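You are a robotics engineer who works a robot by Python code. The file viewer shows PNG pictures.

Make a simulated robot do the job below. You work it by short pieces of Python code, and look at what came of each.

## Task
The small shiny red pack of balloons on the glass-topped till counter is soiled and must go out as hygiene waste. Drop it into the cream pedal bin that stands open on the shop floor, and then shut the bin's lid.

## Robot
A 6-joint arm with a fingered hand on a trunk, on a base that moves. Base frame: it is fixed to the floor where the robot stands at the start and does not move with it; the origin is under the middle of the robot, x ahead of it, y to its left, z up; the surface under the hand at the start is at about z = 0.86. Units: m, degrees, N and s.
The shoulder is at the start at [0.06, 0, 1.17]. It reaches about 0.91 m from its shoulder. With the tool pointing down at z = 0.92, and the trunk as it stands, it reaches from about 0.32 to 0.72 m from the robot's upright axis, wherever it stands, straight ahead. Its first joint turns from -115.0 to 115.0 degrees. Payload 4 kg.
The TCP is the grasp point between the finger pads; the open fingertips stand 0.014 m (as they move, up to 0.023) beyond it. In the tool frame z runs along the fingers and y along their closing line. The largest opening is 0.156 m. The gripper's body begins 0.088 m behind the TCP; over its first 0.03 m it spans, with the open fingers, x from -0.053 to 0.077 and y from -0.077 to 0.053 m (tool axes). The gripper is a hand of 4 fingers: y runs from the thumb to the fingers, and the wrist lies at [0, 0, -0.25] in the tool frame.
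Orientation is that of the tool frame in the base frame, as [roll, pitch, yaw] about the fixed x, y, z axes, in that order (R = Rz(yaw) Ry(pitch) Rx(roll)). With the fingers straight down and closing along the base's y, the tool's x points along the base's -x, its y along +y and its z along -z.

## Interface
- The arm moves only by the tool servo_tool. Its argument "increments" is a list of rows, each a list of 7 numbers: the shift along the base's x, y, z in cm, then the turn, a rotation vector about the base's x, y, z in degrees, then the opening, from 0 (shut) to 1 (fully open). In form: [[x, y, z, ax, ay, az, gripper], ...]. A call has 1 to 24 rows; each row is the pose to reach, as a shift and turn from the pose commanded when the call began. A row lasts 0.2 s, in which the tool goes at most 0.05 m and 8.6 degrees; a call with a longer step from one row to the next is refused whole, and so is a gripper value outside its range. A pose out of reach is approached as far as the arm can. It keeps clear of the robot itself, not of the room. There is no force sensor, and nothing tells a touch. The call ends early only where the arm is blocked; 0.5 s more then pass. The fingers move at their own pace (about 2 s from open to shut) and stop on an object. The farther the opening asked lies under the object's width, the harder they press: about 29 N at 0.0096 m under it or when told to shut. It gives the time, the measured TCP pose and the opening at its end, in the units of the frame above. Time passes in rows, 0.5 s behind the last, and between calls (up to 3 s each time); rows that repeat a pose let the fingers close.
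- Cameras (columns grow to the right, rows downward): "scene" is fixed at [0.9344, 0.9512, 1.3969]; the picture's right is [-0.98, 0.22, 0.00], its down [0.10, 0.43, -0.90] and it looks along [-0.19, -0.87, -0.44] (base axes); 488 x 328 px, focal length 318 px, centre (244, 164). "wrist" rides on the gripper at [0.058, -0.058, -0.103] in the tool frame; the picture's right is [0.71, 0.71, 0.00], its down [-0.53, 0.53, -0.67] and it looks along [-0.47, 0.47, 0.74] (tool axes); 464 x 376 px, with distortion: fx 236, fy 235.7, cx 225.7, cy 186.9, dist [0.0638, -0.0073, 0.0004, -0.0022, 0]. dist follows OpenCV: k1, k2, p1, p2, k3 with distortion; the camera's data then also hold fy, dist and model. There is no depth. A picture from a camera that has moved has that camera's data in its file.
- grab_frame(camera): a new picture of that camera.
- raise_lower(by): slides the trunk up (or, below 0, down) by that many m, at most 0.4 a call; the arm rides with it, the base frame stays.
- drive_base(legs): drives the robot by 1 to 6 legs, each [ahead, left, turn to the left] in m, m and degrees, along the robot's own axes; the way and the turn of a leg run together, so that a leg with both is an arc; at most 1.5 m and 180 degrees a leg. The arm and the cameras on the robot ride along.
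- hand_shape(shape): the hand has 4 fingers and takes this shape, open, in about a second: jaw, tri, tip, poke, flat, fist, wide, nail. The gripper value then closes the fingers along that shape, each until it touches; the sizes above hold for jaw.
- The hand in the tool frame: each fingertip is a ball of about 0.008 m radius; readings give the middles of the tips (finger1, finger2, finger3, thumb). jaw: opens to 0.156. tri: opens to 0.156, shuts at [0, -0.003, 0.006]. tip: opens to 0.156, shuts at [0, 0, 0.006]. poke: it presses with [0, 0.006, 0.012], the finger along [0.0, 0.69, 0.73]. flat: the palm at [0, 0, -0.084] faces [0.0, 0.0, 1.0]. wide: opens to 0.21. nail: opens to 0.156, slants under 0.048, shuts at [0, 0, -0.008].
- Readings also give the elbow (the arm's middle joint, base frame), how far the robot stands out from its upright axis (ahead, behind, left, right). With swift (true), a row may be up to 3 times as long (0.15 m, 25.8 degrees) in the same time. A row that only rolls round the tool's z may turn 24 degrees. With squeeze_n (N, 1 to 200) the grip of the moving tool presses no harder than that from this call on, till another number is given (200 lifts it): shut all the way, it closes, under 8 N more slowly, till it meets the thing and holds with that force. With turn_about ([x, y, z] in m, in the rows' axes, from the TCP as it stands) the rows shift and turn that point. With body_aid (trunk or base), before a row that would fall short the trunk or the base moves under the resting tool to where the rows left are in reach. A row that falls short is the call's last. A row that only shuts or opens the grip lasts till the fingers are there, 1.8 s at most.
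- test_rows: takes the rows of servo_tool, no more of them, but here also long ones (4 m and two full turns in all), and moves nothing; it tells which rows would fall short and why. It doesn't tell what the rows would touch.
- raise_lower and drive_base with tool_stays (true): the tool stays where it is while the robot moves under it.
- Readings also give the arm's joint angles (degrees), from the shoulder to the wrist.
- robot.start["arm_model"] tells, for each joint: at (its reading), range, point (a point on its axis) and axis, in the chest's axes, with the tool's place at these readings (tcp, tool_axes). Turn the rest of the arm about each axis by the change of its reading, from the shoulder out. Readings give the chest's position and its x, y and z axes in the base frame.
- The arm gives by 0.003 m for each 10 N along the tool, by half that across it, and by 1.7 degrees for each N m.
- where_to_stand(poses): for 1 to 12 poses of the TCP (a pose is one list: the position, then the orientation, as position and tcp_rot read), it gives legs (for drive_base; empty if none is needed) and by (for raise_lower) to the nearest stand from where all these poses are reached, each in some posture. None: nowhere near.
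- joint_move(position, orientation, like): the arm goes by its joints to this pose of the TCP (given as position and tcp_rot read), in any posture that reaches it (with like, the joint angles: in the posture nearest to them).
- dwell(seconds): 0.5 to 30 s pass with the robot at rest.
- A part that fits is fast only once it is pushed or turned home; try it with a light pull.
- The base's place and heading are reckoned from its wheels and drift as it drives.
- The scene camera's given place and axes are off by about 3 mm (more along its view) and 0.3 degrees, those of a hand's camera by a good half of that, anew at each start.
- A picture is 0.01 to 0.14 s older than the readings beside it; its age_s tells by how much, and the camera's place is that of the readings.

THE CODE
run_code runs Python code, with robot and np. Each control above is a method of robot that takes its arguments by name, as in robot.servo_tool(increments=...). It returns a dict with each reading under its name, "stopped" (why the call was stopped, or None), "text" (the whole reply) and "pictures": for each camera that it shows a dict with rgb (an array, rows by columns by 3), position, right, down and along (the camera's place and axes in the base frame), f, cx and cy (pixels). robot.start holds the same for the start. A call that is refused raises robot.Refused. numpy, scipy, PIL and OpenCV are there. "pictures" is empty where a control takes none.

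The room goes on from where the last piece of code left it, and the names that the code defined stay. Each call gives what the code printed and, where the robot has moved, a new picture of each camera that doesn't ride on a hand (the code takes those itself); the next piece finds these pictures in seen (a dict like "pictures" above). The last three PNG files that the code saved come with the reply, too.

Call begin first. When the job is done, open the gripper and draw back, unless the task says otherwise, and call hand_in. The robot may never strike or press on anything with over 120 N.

Request:
begin()

```text
The code runs in /workdir/runs/start0.
t: 0.0
position: [0.5175, -0.1549, 1.1016]
tcp_rot: [-180.0, 0.0, -179.9]
gripper_width: 0.156
shape: jaw
fingertips: [[0.0858, 0.0003, 0.0055], [0.0003, 0.0851, 0.0057], [-0.0859, 0.0005, 0.006], [-0.0003, -0.0853, 0.0057]]
joint angles: [18.7, 20.7, 0.0, 90.8, 0.0, 68.5, -108.9]
elbow: [0.1981, -0.0477, 1.4447]
trunk travel left (down, up): [-0.725, 0.265]
robot x, y, heading: [0.0029, 0.0001, -0.0]
stands out: [0.612, 0.327, 0.372, 0.371]
chest position: [-0.0007, -0.0, 1.1703]
chest axes: [[1.0, 0.0, 0.0001], [0.0, 1.0, 0.0], [-0.0001, 0.0, 1.0]]
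at 0 s; pictures: scene
```

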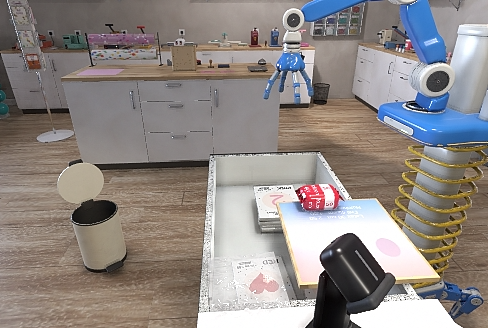

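```python
from PIL import Image
import cv2
print(robot.start.keys())
print(robot.start['arm_model'])
def save(p,name,s=3):
    im=Image.fromarray(np.asarray(p['rgb']).astype(np.uint8)); im=im.resize((im.width*s,im.height*s),Image.LANCZOS); im.save(name)
r=robot.grab_frame(camera='scene'); 
sc=r['pictures']['scene']; save(sc,'scene.png')
r=robot.grab_frame(camera='wrist'); 
w=r['pictures']['wrist']; save(w,'wrist.png',2)
print({k:v for k,v in w.items() if k!='rgb'})
print({k:v for k,v in sc.items() if k!='rgb'})
print(r['text'])
```

```text
dict_keys(['stopped', 'text', 't', 'position', 'tcp_rot', 'gripper_width', 'shape', 'fingertips', 'joint angles', 'elbow', 'trunk travel left (down, up)', 'robot x, y, heading', 'stands out', 'chest position', 'chest axes', 'pictures', 'arm_model'])
{'at': [18.73, 20.73, 0.0, 90.78, 0.01, 68.52, -108.86], 'range': [[-112.0, 112.0], [-18.0, 155.0], [0.0, 0.0], [2.0, 147.0], [-164.0, 164.0], [-115.0, 115.0], [-172.0, 172.0]], 'point': [[0.0601, 0.0, -0.1], [0.0601, 0.0, 0.0], [0.0913, -0.0106, 0.087], [0.1965, -0.0462, 0.2772], [0.3078, -0.084, 0.2701], [0.5173, -0.155, 0.1828], [0.5173, -0.155, 0.1128]], 'axis': [[-0.0001, 0.0, -1.0], [0.3211, 0.947, 0.0], [0.0, 0.0, 0.0], [0.3211, 0.947, 0.0], [0.881, -0.2988, -0.3668], [0.3212, 0.947, 0.0001], [-0.0006, 0.0003, -1.0]], 'slides': [False, False, False, False, False, False, False], 'tcp': [0.5172, -0.155, -0.0675], 'tool_axes': [[-1.0, -0.0022, 0.0006], [-0.0022, 1.0, 0.0003], [-0.0006, 0.0003, -1.0]]}
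{'position': array([ 0.4589, -0.213 ,  1.2049]), 'right': array([-0.7087,  0.7055,  0.    ]), 'down': array([0.5252, 0.5277, 0.6675]), 'along': array([ 0.4709,  0.4731, -0.7446]), 'f': 236.0, 'cx': 225.7, 'cy': 186.9, 'fy': 235.7, 'dist': array([ 0.0638, -0.0073,  0.0004, -0.0022,  0.    ]), 'model': 'radial', 'age_s': 0.035}
{'position': array([0.9344, 0.9512, 1.3969]), 'right': array([-0.9765,  0.2154,  0.    ]), 'down': array([ 0.0957,  0.434 , -0.8958]), 'along': array([-0.193 , -0.8748, -0.4444]), 'f': 318.5, 'cx': 244.0, 'cy': 164.0, 'age_s': 0.036}
taken
at 0 s; pictures: scene.png, wrist.png
```

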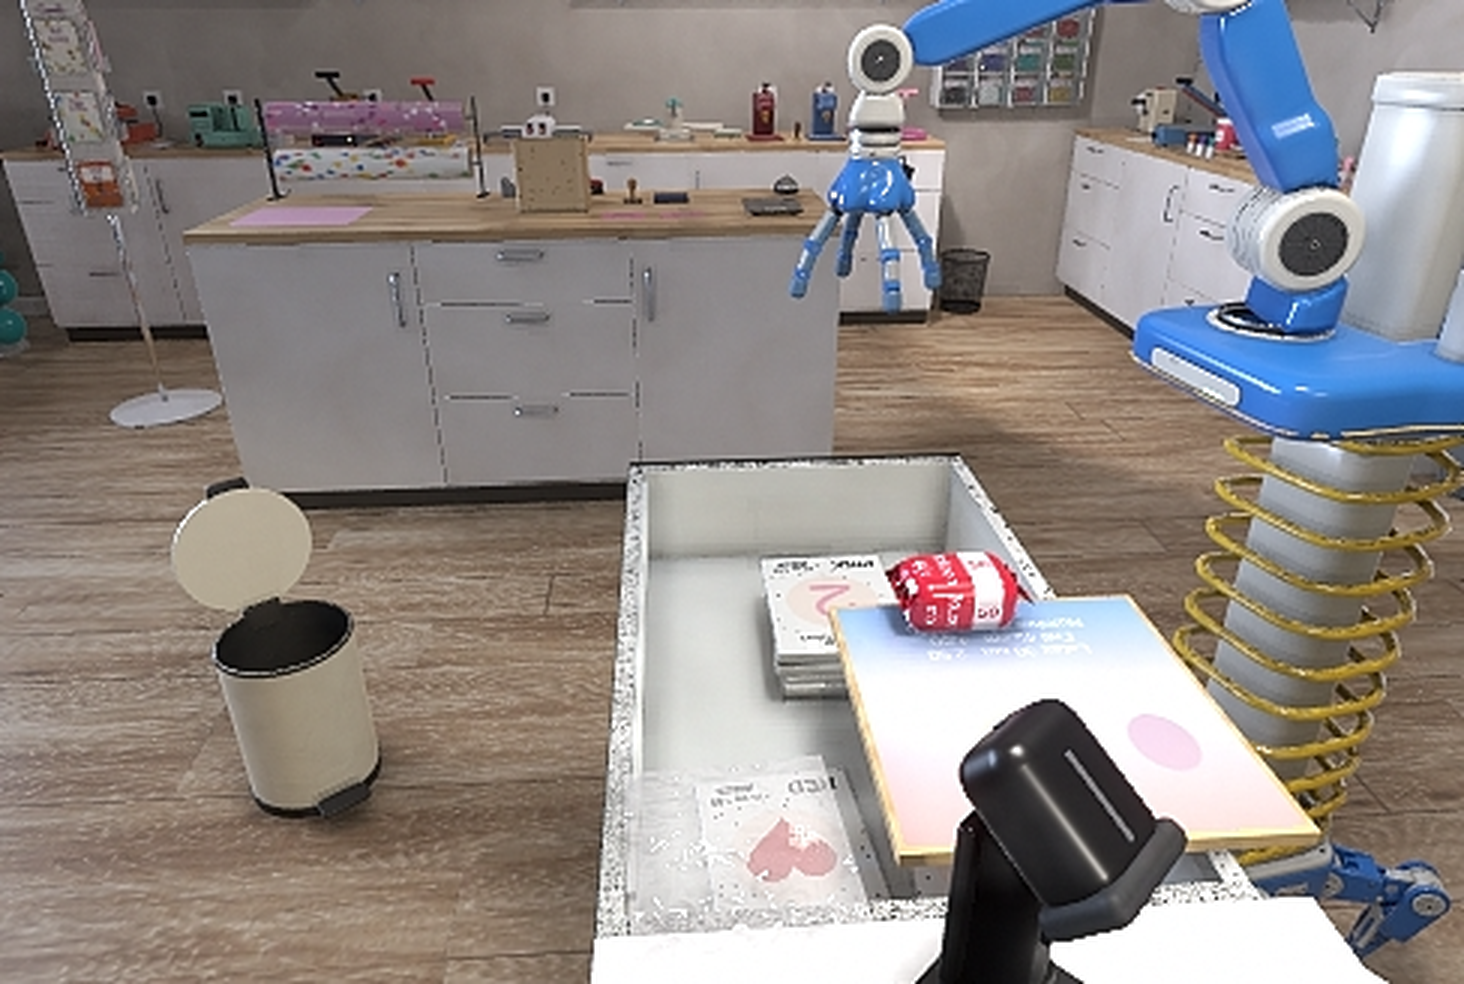

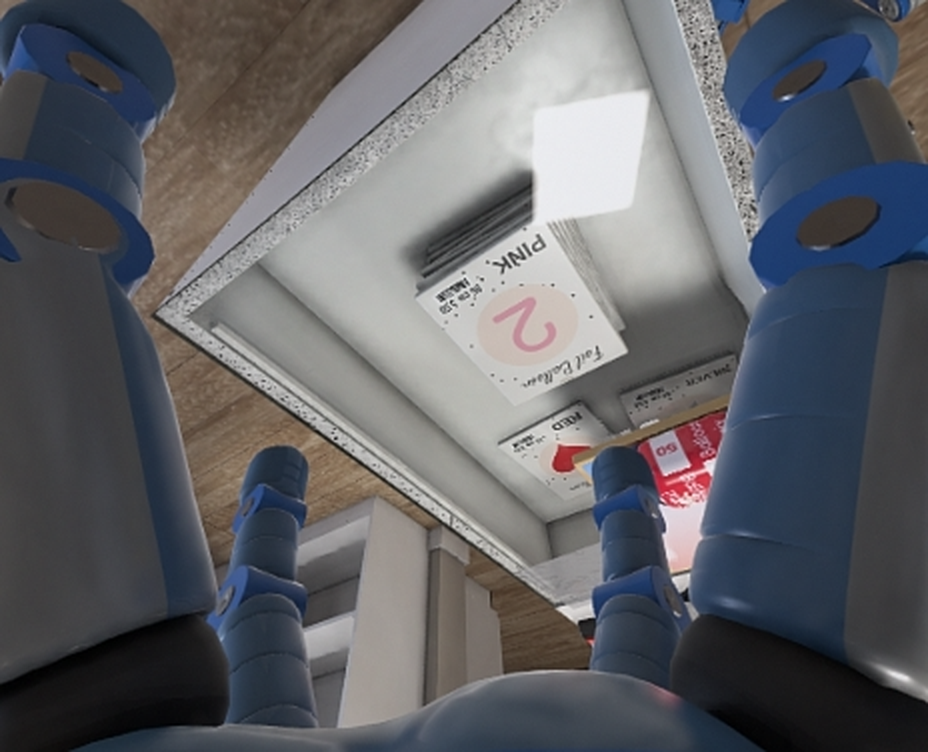

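```python
def ray(p,u,v):
    if 'dist' in p and p['dist'] is not None:
        K=np.array([[p['f'],0,p['cx']],[0,p.get('fy',p['f']),p['cy']],[0,0,1]])
        x,y=cv2.undistortPoints(np.array([[[u,v]]],float),K,np.array(p['dist'],float))[0,0]
    else:
        x=(u-p['cx'])/p['f']; y=(v-p['cy'])/p['f']
    d=x*np.array(p['right'])+y*np.array(p['down'])+np.array(p['along'])
    return np.array(p['position']),d/np.linalg.norm(d)
def onz(p,u,v,z):
    o,d=ray(p,u,v); return o+d*(z-o[2])/d[2]
def tri(*obs):
    A=np.zeros((3,3));b=np.zeros(3);rs=[]
    for p,u,v in obs:
        o,d=ray(p,u,v);M=np.eye(3)-np.outer(d,d);A+=M;b+=M@o;rs.append((M,o))
    x=np.linalg.solve(A,b);return x,[round(float(np.linalg.norm(M@(x-o))),4) for M,o in rs]
def proj(p,X):
    X=np.array(X,float)-np.array(p['position'])
    c=np.array([X@p['right'],X@p['down'],X@p['along']])
    if 'dist' in p:
        K=np.array([[p['f'],0,p['cx']],[0,p.get('fy',p['f']),p['cy']],[0,0,1]])
        return cv2.projectPoints(c[None],np.zeros(3),np.zeros(3),K,np.array(p['dist'],float))[0].ravel()
    return np.array([p['cx']+p['f']*c[0]/c[2],p['cy']+p['f']*c[1]/c[2]])
def crop(p,box,name,s=8):
    im=Image.fromarray(np.asarray(p['rgb']).astype(np.uint8)).crop(box); im.resize((im.width*s,im.height*s),Image.BICUBIC).save(name)
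np.set_printoptions(precision=4,suppress=True)
for n,(u,v) in dict(pack=(318,197),signFL=(277,203),signFR=(377,198),signNL=(300,286),signNR=(440,279),cFL=(210,154),cFR=(320,151),cNL=(198,312),cNR=(420,298)).items():
    print(n,onz(sc,u,v,0.86),onz(sc,u,v,0.89))
print('bin base',onz(sc,105,262,0), onz(sc,113,268,0))
print('sign corner',tri((sc,277,203),(w,287,229)))
print('counter corner',tri((sc,210,154),(w,78,158)))
crop(sc,(260,160,400,240),'c1.png',8)
crop(sc,(40,145,150,285),'c2.png',8)
```

```text
pack [0.5247 0.1719 0.86  ] [0.5476 0.2154 0.89  ]
signFL [0.6607 0.1767 0.86  ] [0.676  0.2199 0.89  ]
signFR [0.3473 0.217  0.86  ] [0.3801 0.258  0.89  ]
signNL [0.7108 0.494  0.86  ] [0.7233 0.5195 0.89  ]
signNR [0.4034 0.5418 0.86  ] [0.4331 0.5646 0.89  ]
cFL [ 0.816  -0.2243  0.86  ] [ 0.8227 -0.1586  0.89  ]
cFR [ 0.3684 -0.1561  0.86  ] [ 0.4001 -0.0942  0.89  ]
cNL [0.9297 0.5119 0.86  ] [0.93   0.5364 0.89  ]
cNR [0.4818 0.5765 0.86  ] [0.5071 0.5974 0.89  ]
bin base [ 1.4439 -0.6693  0.    ] [ 1.3891 -0.6064  0.    ]
sign corner (array([0.6644, 0.1894, 0.8685]), [0.0008, 0.0008])
counter corner (array([ 0.8146, -0.2222,  0.8589]), [0.0025, 0.0025])
at 0 s; pictures: c1.png, c2.png
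```

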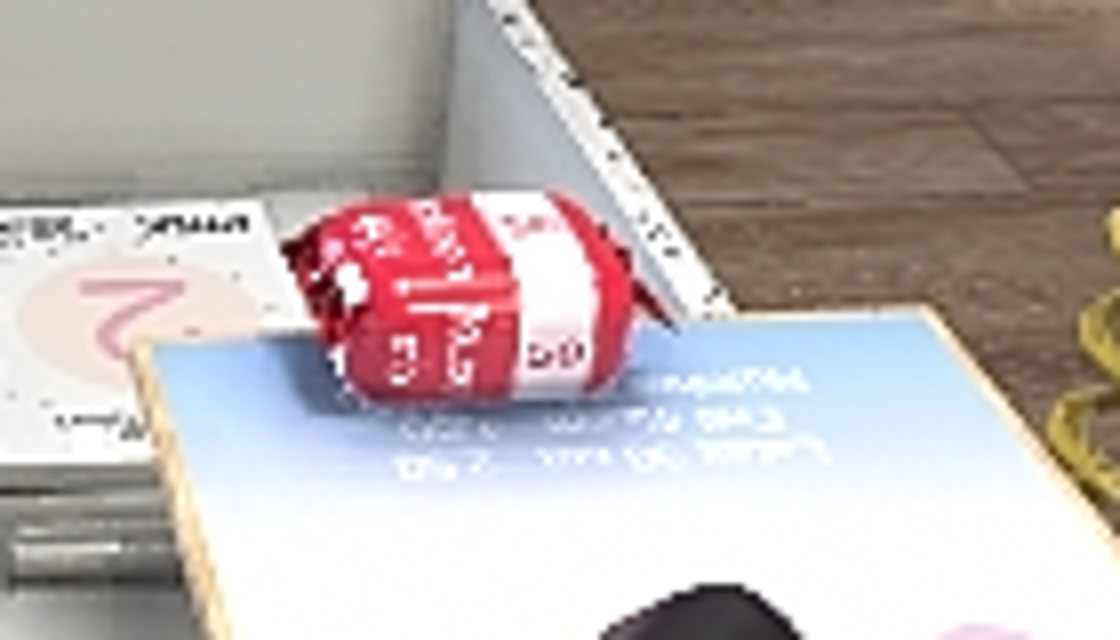

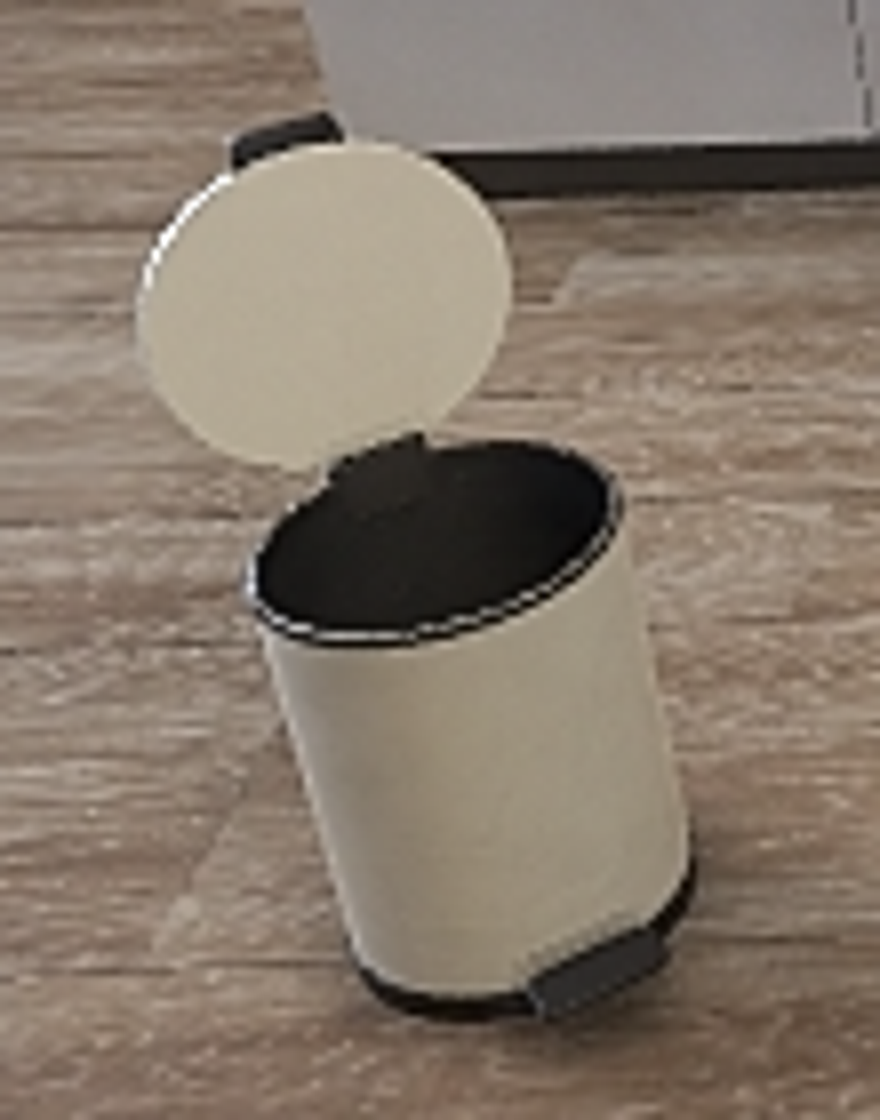

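```python
from scipy.spatial.transform import Rotation as Rot
state={'r':robot.start,'g':1.0}
def Rm(rpy): return Rot.from_euler('xyz',rpy,degrees=True)
def upd(r):
    if 'position' in r: state['r']=r
    return r
def brief(r):
    print('t',r.get('t'),'pos',r.get('position'),'rot',r.get('tcp_rot'),'w',r.get('gripper_width'),'stopped',r.get('stopped'),'\n  joints',r.get('joint angles'),'base',r.get('robot x, y, heading'),'trunk',r.get('trunk travel left (down, up)'))
def mkrows(pos=None,R=None,g=None,step=0.04,astep=7,cur=None):
    r=state['r']; p0=np.array(r['position']); R0=Rm(r['tcp_rot'])
    dp=np.zeros(3) if pos is None else np.array(pos,float)-p0
    if R is None: rv=np.zeros(3)
    else:
        if not isinstance(R,Rot): R=Rm(R)
        rv=(R*R0.inv()).as_rotvec(degrees=True)
    n=max(1,int(np.ceil(max(np.linalg.norm(dp)/step,np.linalg.norm(rv)/astep))))
    g=state['g'] if g is None else g
    return [list(map(float,list(dp*100*k/n)+list(rv*k/n)+[g])) for k in range(1,n+1)]
def move(pos=None,R=None,g=None,step=0.04,astep=7,hold=0,quiet=False,**kw):
    while True:
        rows=mkrows(pos,R,g,step,astep)
        last=len(rows)+hold<=24
        rows=(rows+[rows[-1]]*hold)[:24] if last else rows[:min(24,len(rows)-1) or 1]
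        r=upd(robot.servo_tool(increments=rows,**kw))
        if g is not None: state['g']=g
        if last or r['stopped']: break
    if not quiet: brief(r)
    if r['stopped']: print(r['text'])
    return r
def wr(name=None,s=2):
    p=robot.grab_frame(camera='wrist')['pictures']['wrist']
    if name: save(p,name,s)
    return p
def scn(name=None,s=3):
    p=robot.grab_frame(camera='scene')['pictures']['scene']
    if name: save(p,name,s)
    return p
r=move([0.52,0.17,1.09]); print(r['text'])
w1=wr('w1.png')
```

```text
t 2.4 pos [0.5193, 0.1715, 1.0917] rot [-179.9, 0.0, -179.9] w 0.156 stopped None 
  joints [-20.5, 22.5, 0.0, 90.0, -0.1, 67.6, -69.6] base [0.0029, 0.0001, -0.0] trunk [-0.725, 0.265]
t: 2.4
position: [0.5193, 0.1715, 1.0917]
tcp_rot: [-179.9, 0.0, -179.9]
gripper_width: 0.156
shape: jaw
fingertips: [[0.0858, 0.0003, 0.0055], [0.0003, 0.0851, 0.0057], [-0.0859, 0.0005, 0.006], [-0.0003, -0.0853, 0.0057]]
joint angles: [-20.5, 22.5, 0.0, 90.0, -0.1, 67.6, -69.6]
elbow: [0.2044, 0.054, 1.4434]
joints allow a turn about the tool's z of: [240.0, -100.0]
trunk travel left (down, up): [-0.725, 0.265]
robot x, y, heading: [0.0029, 0.0001, -0.0]
stands out: [0.613, 0.327, 0.372, 0.372]
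chest position: [-0.0007, -0.0003, 1.1703]
chest axes: [[1.0, -0.0001, 0.0001], [0.0001, 1.0, 0.0002], [-0.0001, -0.0002, 1.0]]
at 2 s; pictures: scene, w1.png
```

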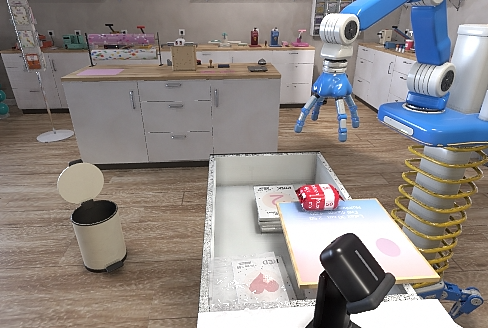

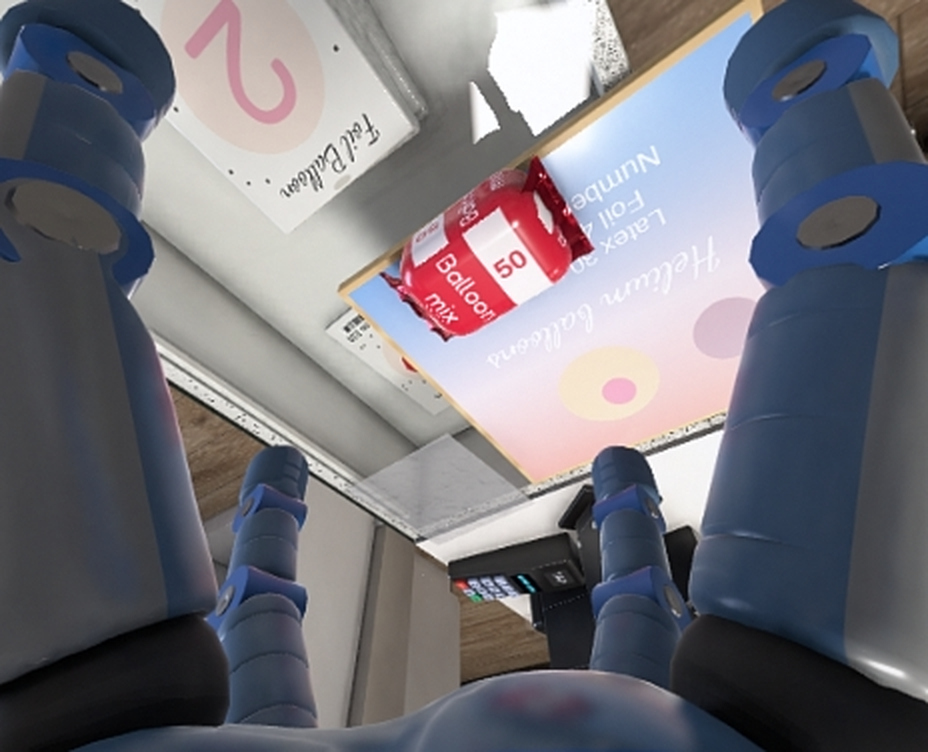

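```python
r=move([0.56,0.27,1.07])
w2=wr('w2.png',3)
save(w1,'w1.png',3)
```

```text
t 3.4 pos [0.5608, 0.2684, 1.0693] rot [-179.9, -0.1, -179.9] w 0.156 stopped None 
  joints [-28.3, 39.2, 0.0, 68.0, -0.1, 73.1, -61.8] base [0.0029, 0.0, -0.0] trunk [-0.725, 0.265]
at 3 s; pictures: scene, w2.png, w1.png
```

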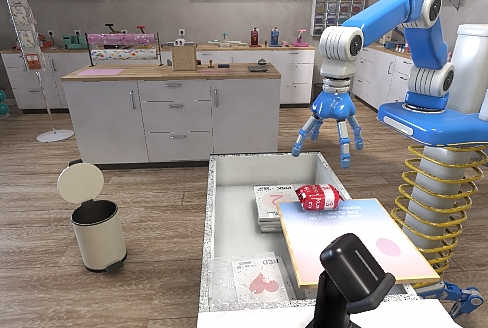

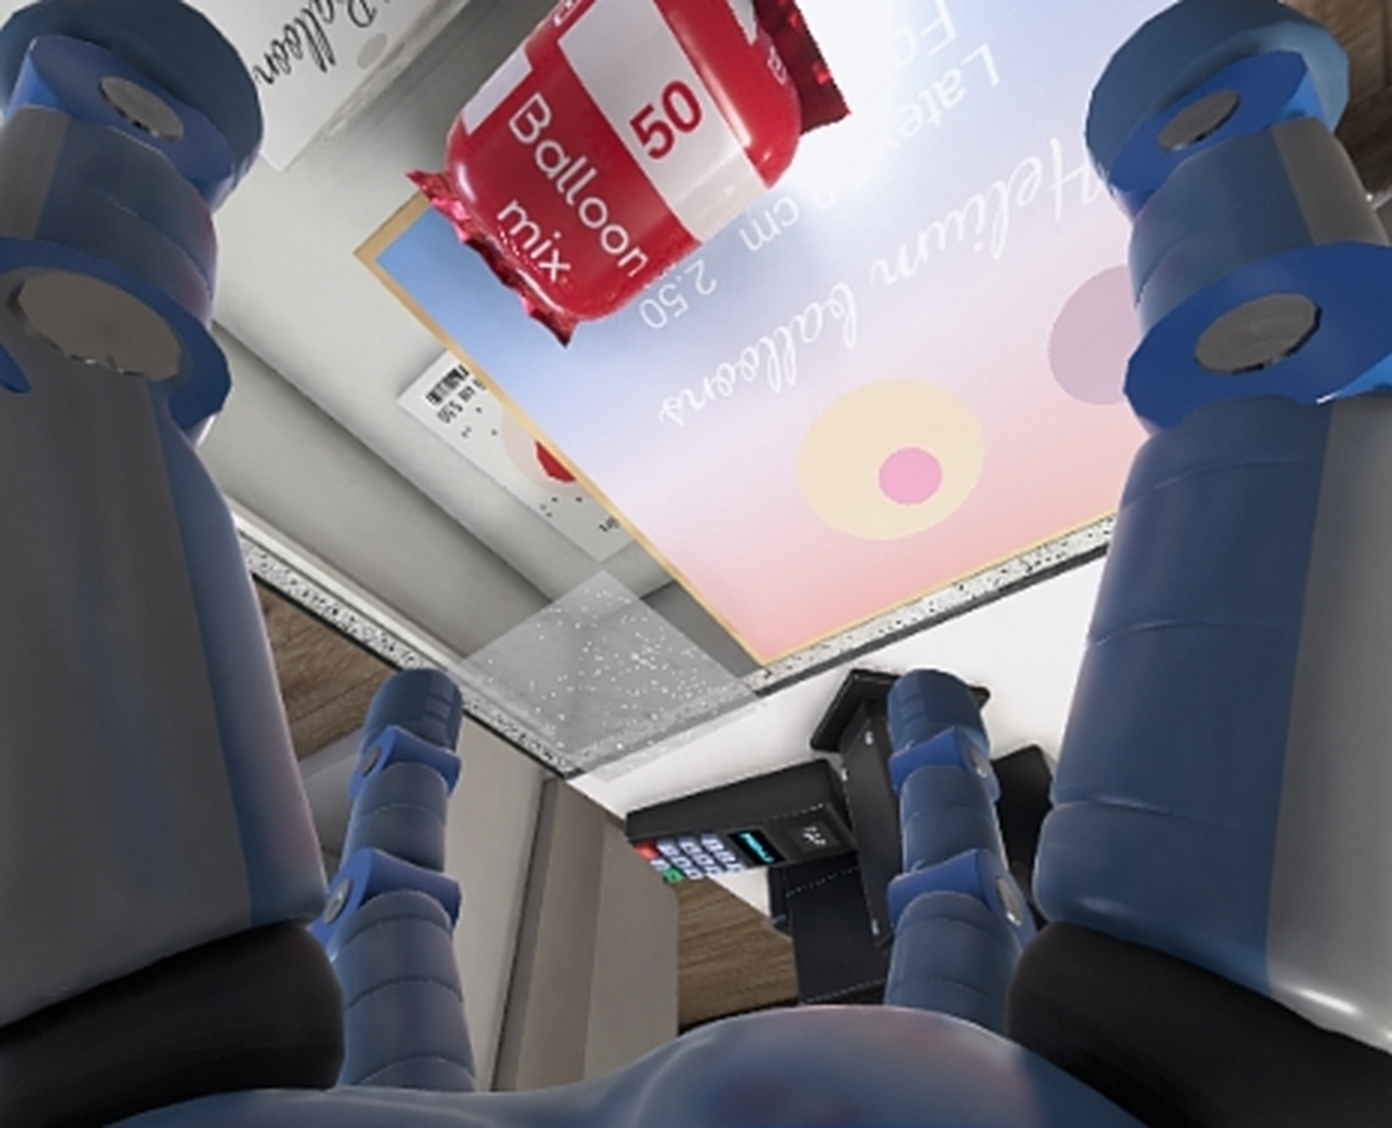

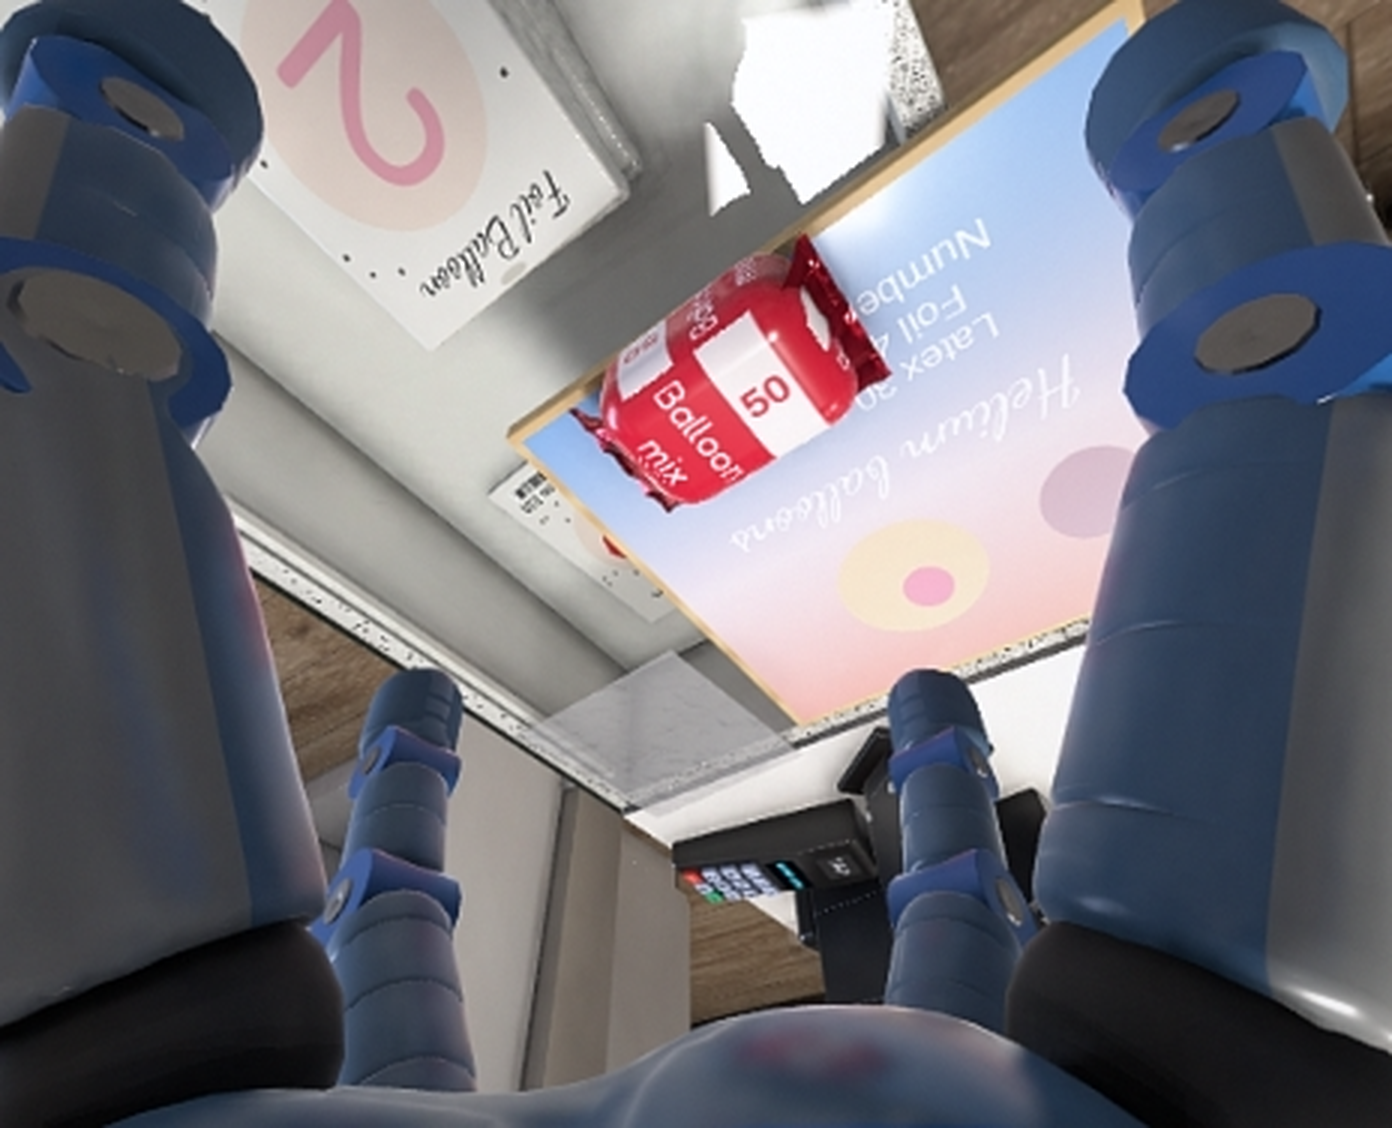

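```python
def P(p,u,v,s=3): return (p,(u+.5)/s-.5,(v+.5)/s-.5)
pts={'seamA':((570,410),(407,174)),'seamB':((668,512),(566,346)),'seamC':((891,375),(850,110)),'50':((766,396),(666,120)),'signcorner':((507,437),(356,253)),'pinkdot':((928,586),(910,476)),'signc2':((800,724),(765,668)),'white1':((693,349),(560,37)),'white2':((778,457),(700,241)),'B':((668,393),(528,112))}
for k,(a,b) in pts.items(): print(k,tri(P(w1,*a),P(w2,*b)))
print('seamD',onz(*P(w1,804,236),0.895))
```

```text
seamA (array([0.6107, 0.1935, 0.9094]), [0.0003, 0.0003])
seamB (array([0.6211, 0.2668, 0.9077]), [0.0003, 0.0003])
seamC (array([0.4973, 0.2803, 0.9117]), [0.0001, 0.0001])
50 (array([0.5361, 0.2394, 0.9328]), [0.0002, 0.0002])
signcorner (array([0.6668, 0.1914, 0.8708]), [0.0001, 0.0001])
pinkdot (array([0.5665, 0.4407, 0.8739]), [0.0001, 0.0001])
signc2 (array([0.7328, 0.5276, 0.8504]), [0.0001, 0.0001])
white1 (array([0.5449, 0.2064, 0.9257]), [0.0004, 0.0004])
white2 (array([0.5542, 0.2718, 0.9231]), [0.0005, 0.0005])
B (array([0.5635, 0.2105, 0.932 ]), [0.0003, 0.0003])
seamD [0.4907 0.2143 0.895 ]
at 3 s; pictures: none, as the robot has not moved
```

```python
r=move([0.55,0.1,1.15],quiet=True)
r=move([0.58,-0.28,1.15],R=[180,0,110])
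w3=wr('w3.png',3)
```

```text
t 7.8 pos [0.5811, -0.2792, 1.15] rot [-179.9, -0.3, 110.1] w 0.156 stopped None 
  joints [28.2, 44.0, 0.0, 46.7, 0.1, 89.6, -48.2] base [0.0029, 0.0001, -0.0] trunk [-0.725, 0.265]
at 8 s; pictures: scene, w3.png
```

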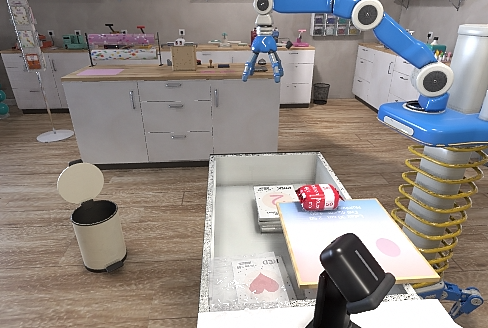

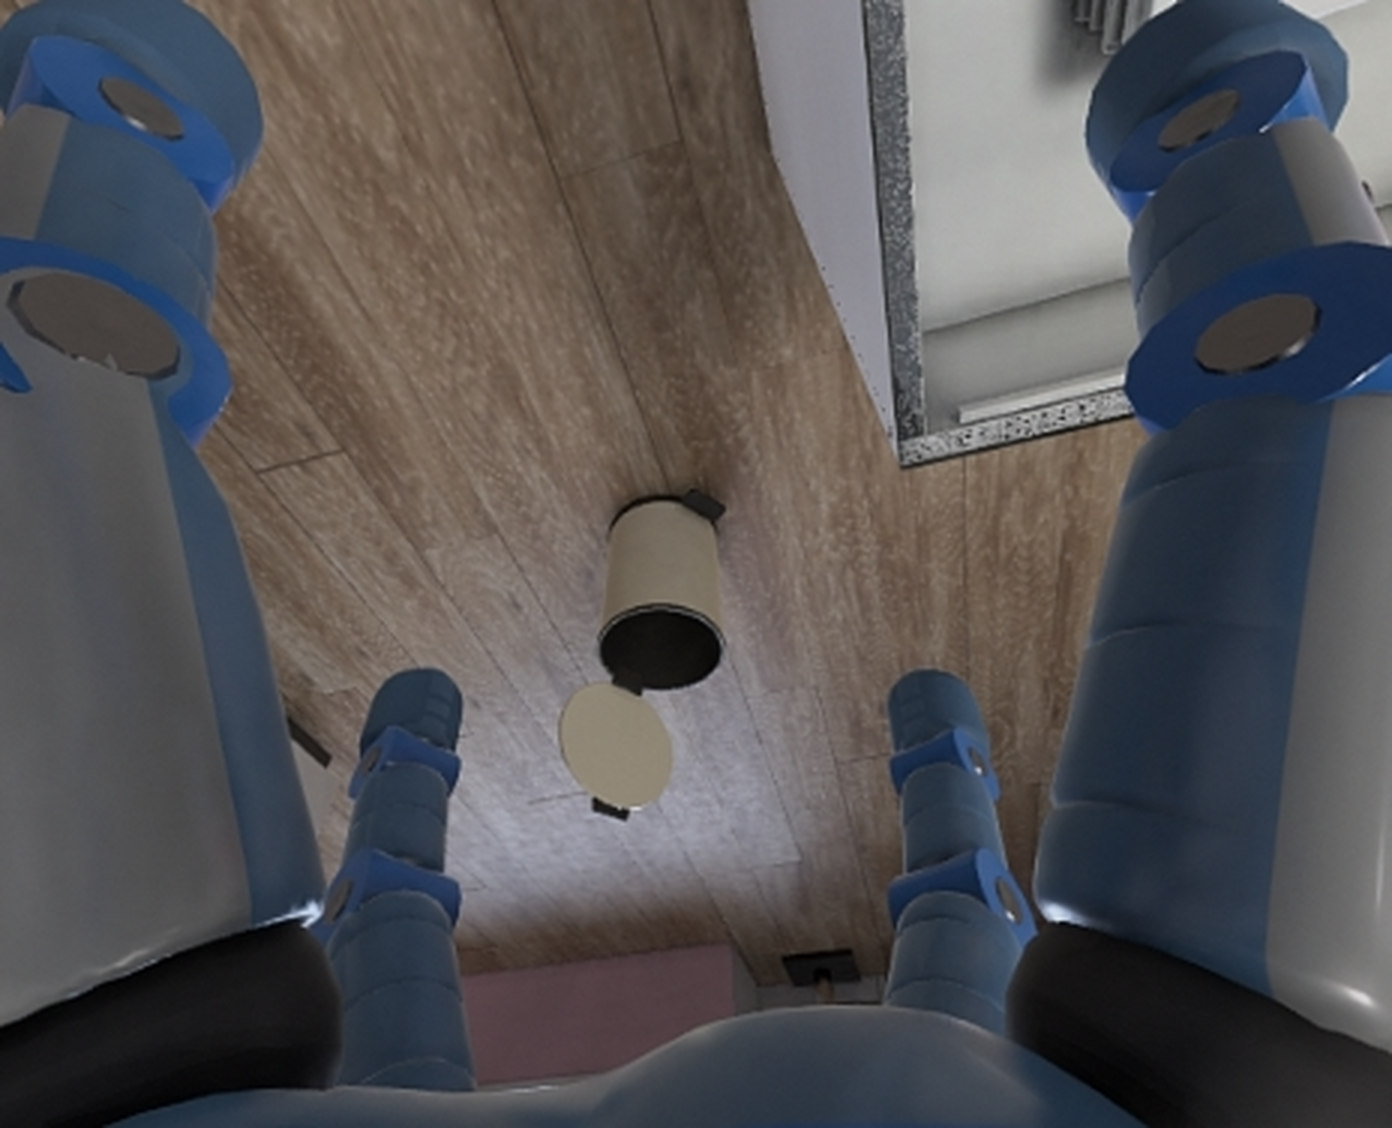

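```python
def C2(u,v): return (sc,40+(u+.5)/8-.5,145+(v+.5)/8-.5)
print('tab',tri(C2(287,138),P(w3,611,810)))
print('hinge',tri(C2(378,462),P(w3,628,685)))
print('pedal',tri(C2(600,975),P(w3,704,504)))
print('rim centre',tri(C2(435,542),P(w3,661,646)))
print('lid centre',tri(C2(325,305),P(w3,616,746)))
for u,v in [(250,590),(622,500),(420,640),(520,442)]: print(onz(*C2(u,v),0.33))
for u,v in [(599,648),(723,650),(660,605),(665,688)]: print(onz(*P(w3,u,v),0.33))
print('island', onz(sc,82,169,0),onz(sc,210,165,0),onz(sc,278,160,0))
print('stand',onz(sc,55,136,0), 'basket',onz(sc,321,104,0),'back counter',onz(sc,355,97,0),onz(sc,380,113,0))
crop(w3,(170,150,260,285),'c1.png',8)
crop(sc,(360,180,488,328),'c2.png',6)
```

```text
tab (array([ 1.5193, -0.8454,  0.6018]), [0.0013, 0.0013])
hinge (array([ 1.5065, -0.82  ,  0.3426]), [0.0016, 0.0016])
pedal (array([ 1.37  , -0.5811,  0.0308]), [0.0021, 0.0021])
rim centre (array([ 1.4477, -0.7171,  0.3285]), [0.0054, 0.0054])
lid centre (array([ 1.5244, -0.8481,  0.4655]), [0.0001, 0.0001])
[ 1.5674 -0.6888  0.33  ]
[ 1.3275 -0.7501  0.33  ]
[ 1.4395 -0.6022  0.33  ]
[ 1.4144 -0.85    0.33  ]
[ 1.3924 -0.8247  0.33  ]
[ 1.5013 -0.6077  0.33  ]
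[ 1.3361 -0.6649  0.33  ]
[ 1.5596 -0.762   0.33  ]
island [ 1.8643 -2.0273  0.    ] [ 0.6581 -1.8489  0.    ] [-0.0281 -1.8134  0.    ]
stand [ 2.3787 -3.0249  0.    ] basket [-1.3314 -3.6325  0.    ] back counter [-2.0861 -3.9116  0.    ] [-1.9679 -3.0048  0.    ]
at 8 s; pictures: c1.png, c2.png
```

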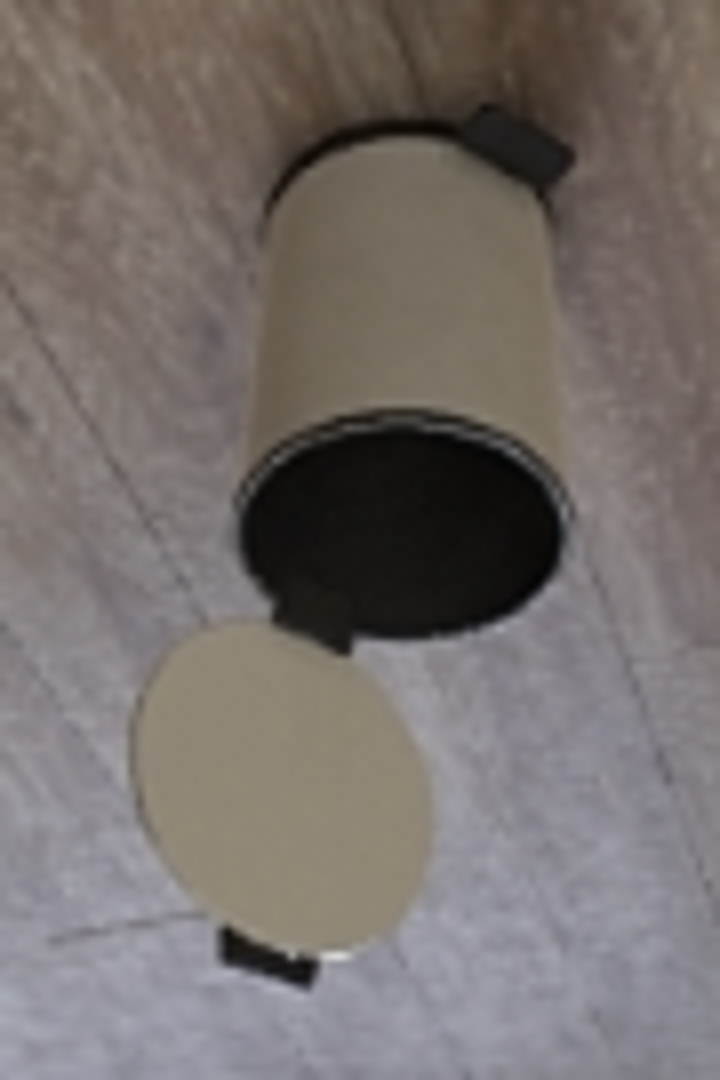

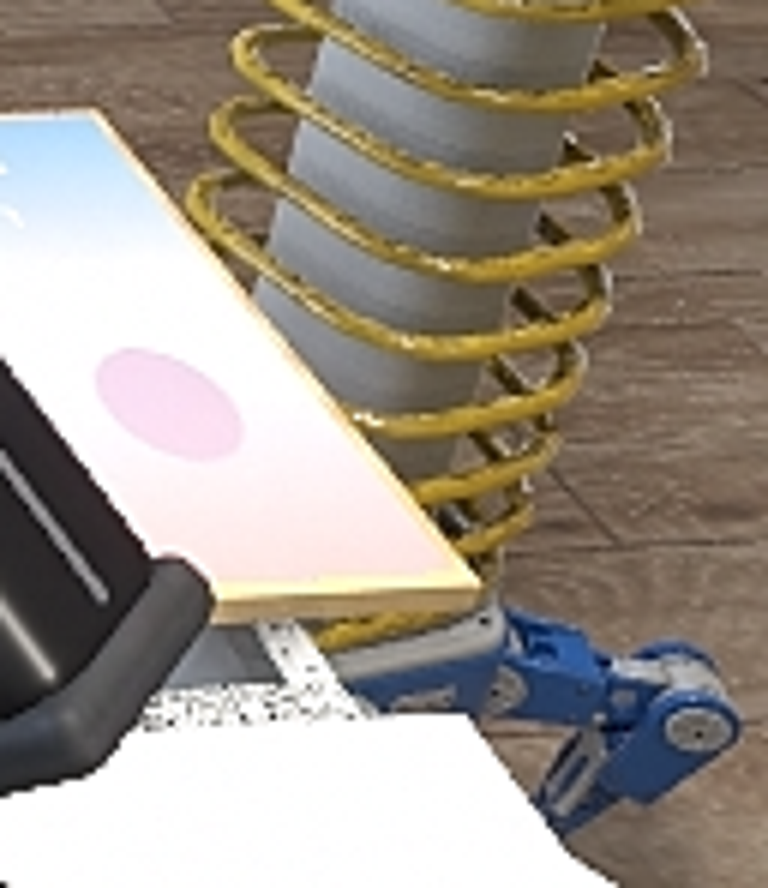

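```python
r=move([0.55,0.1,1.12],R=[180,0,173],quiet=True)
r=move([0.554,0.237,1.0],R=[180,0,173],hold=1)
r=move([0.554,0.237,0.97],R=[180,0,173],hold=1)
w4=wr('w4.png',2)
s=scn(); crop(s,(260,120,400,240),'c1.png',8)
```

```text
t 12.3 pos [0.5562, 0.2352, 0.9987] rot [179.8, -0.4, 172.5] w 0.156 stopped None 
  joints [-25.2, 39.4, 0.0, 79.4, 0.3, 61.3, -57.5] base [0.0029, 0.0001, -0.0] trunk [-0.725, 0.265]
t 13.0 pos [0.553, 0.2375, 0.9726] rot [180.0, 0.3, 173.1] w 0.156 stopped None 
  joints [-25.7, 41.3, 0.0, 81.2, -0.1, 57.3, -57.3] base [0.0029, 0.0001, -0.0] trunk [-0.725, 0.265]
at 13 s; pictures: scene, w4.png, c1.png
```

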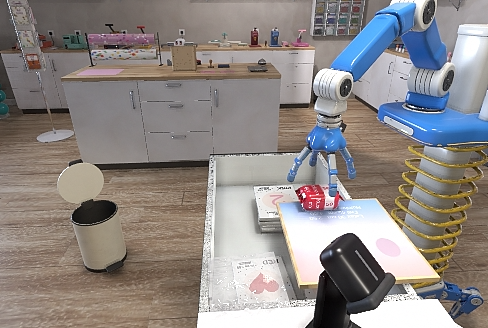

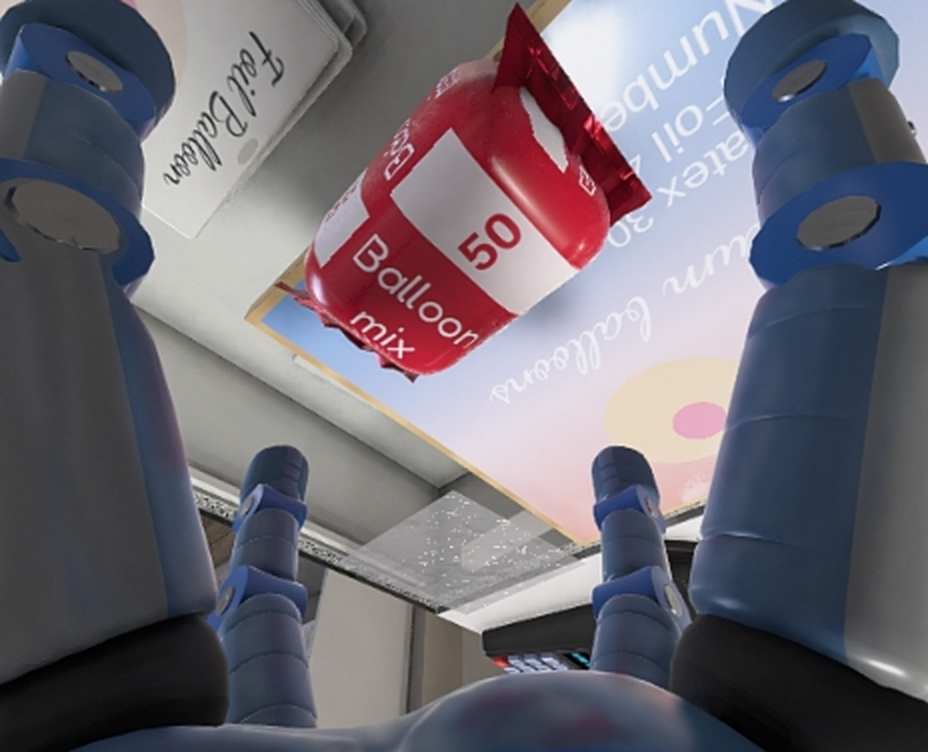

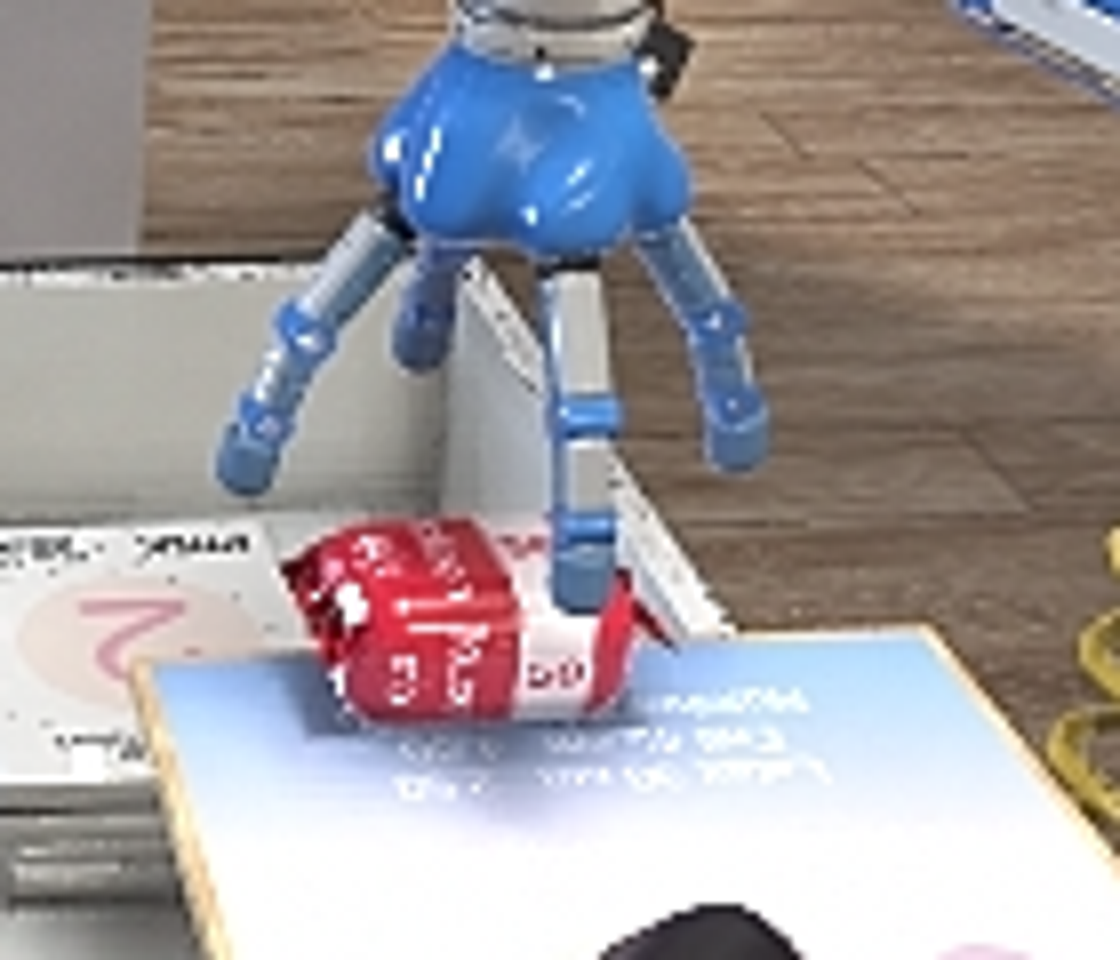

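```python
print('A',tri(P(w1,570,410),P(w2,407,174),P(w4,274,285,2)))
print('C',tri(P(w1,891,375),P(w2,850,110),P(w4,651,197,2)))
print('D',tri(P(w1,804,236),P(w4,517,3,2)))
print('50',tri(P(w1,766,396),P(w2,666,120),P(w4,490,241,2)))
print('sign',tri(P(w1,507,437),P(w2,356,253),P(w4,245,317,2)))
r=move([0.554,0.237,0.902],R=[180,0,173],step=0.015,hold=2)
w5=wr('w5.png',2)
s=scn(); crop(s,(260,120,400,240),'c1.png',8)
```

```text
A (array([0.6097, 0.1927, 0.912 ]), [0.0006, 0.0009, 0.0011])
C (array([0.4976, 0.2806, 0.9101]), [0.0005, 0.0004, 0.0007])
D (array([0.4885, 0.2067, 0.9173]), [0.0001, 0.0001])
50 (array([0.5363, 0.2392, 0.9323]), [0.0006, 0.0002, 0.0008])
sign (array([0.6651, 0.1906, 0.874 ]), [0.0002, 0.001, 0.0011])
t 14.4 pos [0.5548, 0.2362, 0.9008] rot [180.0, 0.2, 173.1] w 0.156 stopped None 
  joints [-25.5, 48.5, 0.0, 81.6, 0.0, 49.7, -57.5] base [0.0029, 0.0001, -0.0] trunk [-0.725, 0.265]
at 14 s; pictures: scene, w5.png, c1.png
```

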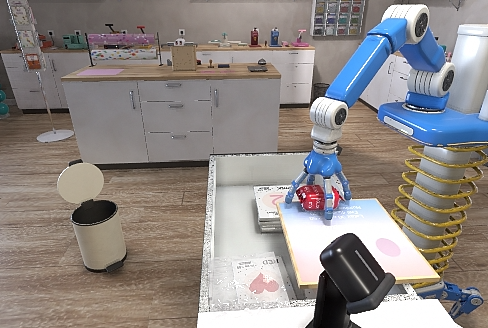

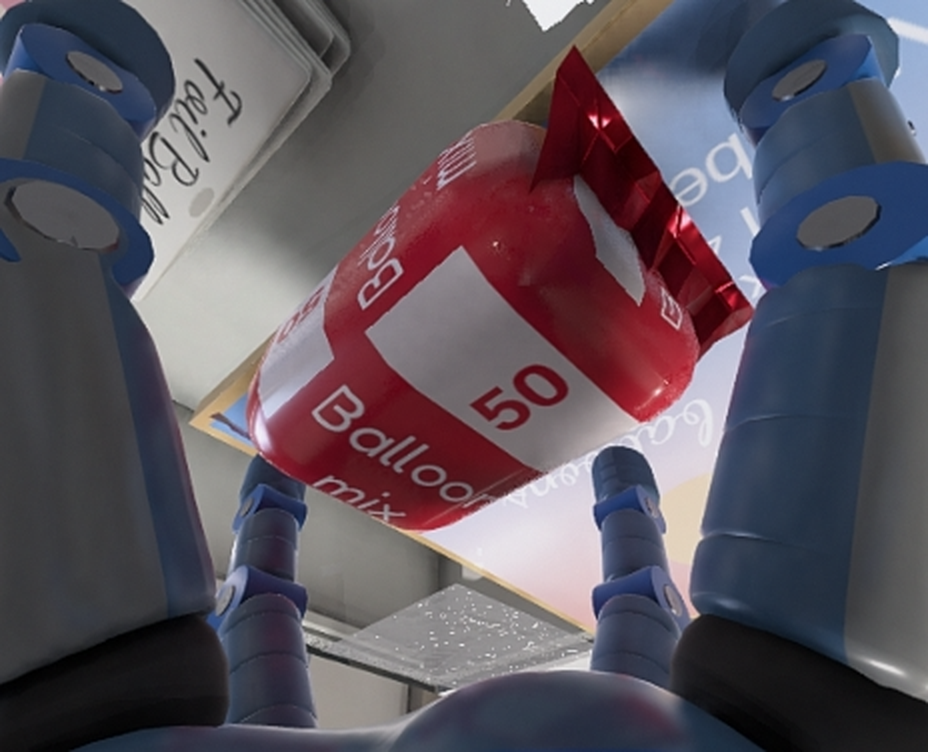

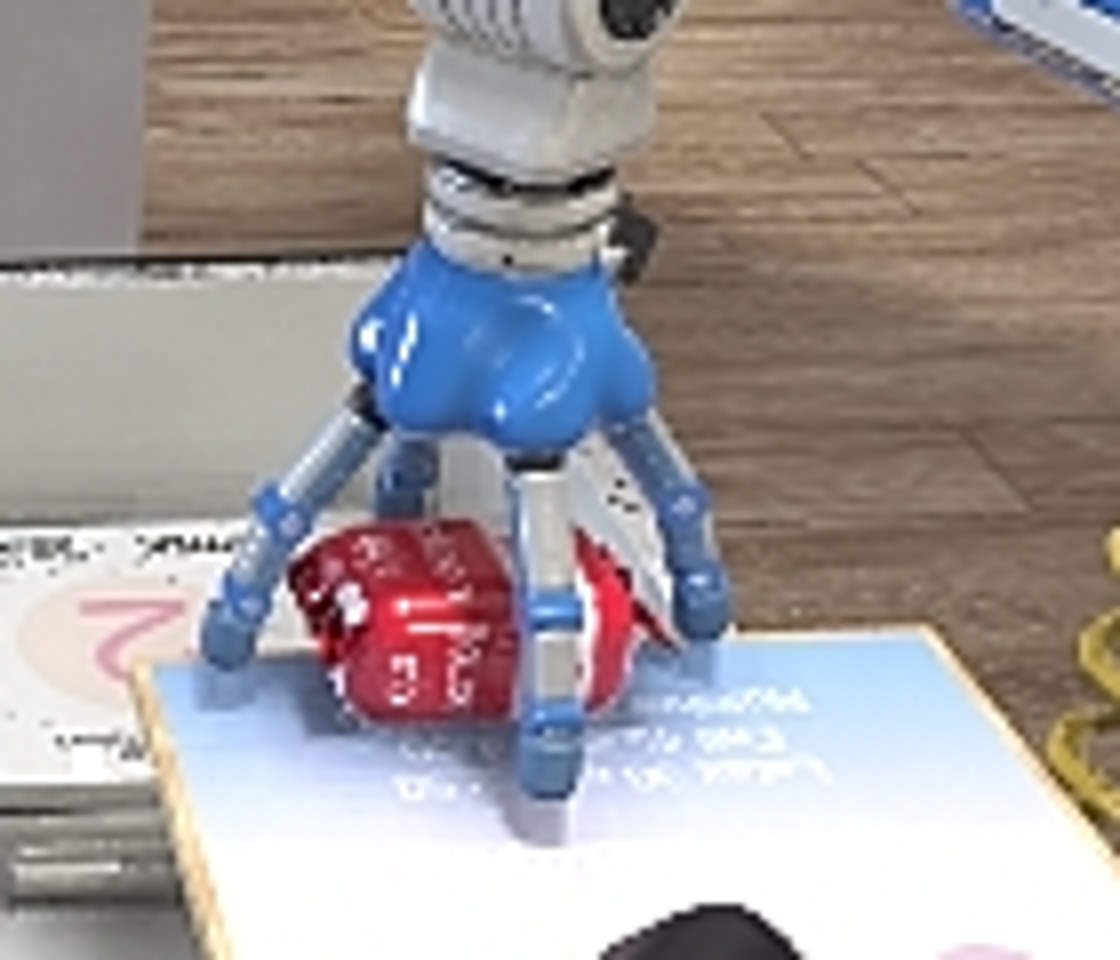

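```python
r=upd(robot.servo_tool(increments=[[0,0,0,0,0,0,0.0]]*4,squeeze_n=14)); state['g']=0.0
print(r['text'])
w6=wr('w6.png',2)
s=scn(); crop(s,(260,120,400,240),'c1.png',8)
```

```text
t: 19.6
position: [0.5551, 0.2363, 0.9006]
tcp_rot: [180.0, 0.2, 173.1]
gripper_width: 0.0518
shape: jaw
fingertips: [[0.0482, -0.0001, 0.0067], [0.0006, 0.0286, 0.0087], [-0.0494, 0.0, 0.0069], [0.0001, -0.0289, 0.007]]
joint angles: [-25.5, 48.5, 0.0, 81.5, 0.0, 49.7, -57.5]
elbow: [0.2916, 0.1087, 1.3465]
joints allow a turn about the tool's z of: [230.0, -110.0]
trunk travel left (down, up): [-0.725, 0.265]
robot x, y, heading: [0.0029, 0.0001, -0.0]
stands out: [0.636, 0.328, 0.372, 0.372]
chest position: [-0.0005, -0.0, 1.1703]
chest axes: [[1.0, 0.0, 0.0], [0.0, 1.0, 0.0], [0.0, 0.0, 1.0]]
at 20 s; pictures: scene, w6.png, c1.png
```

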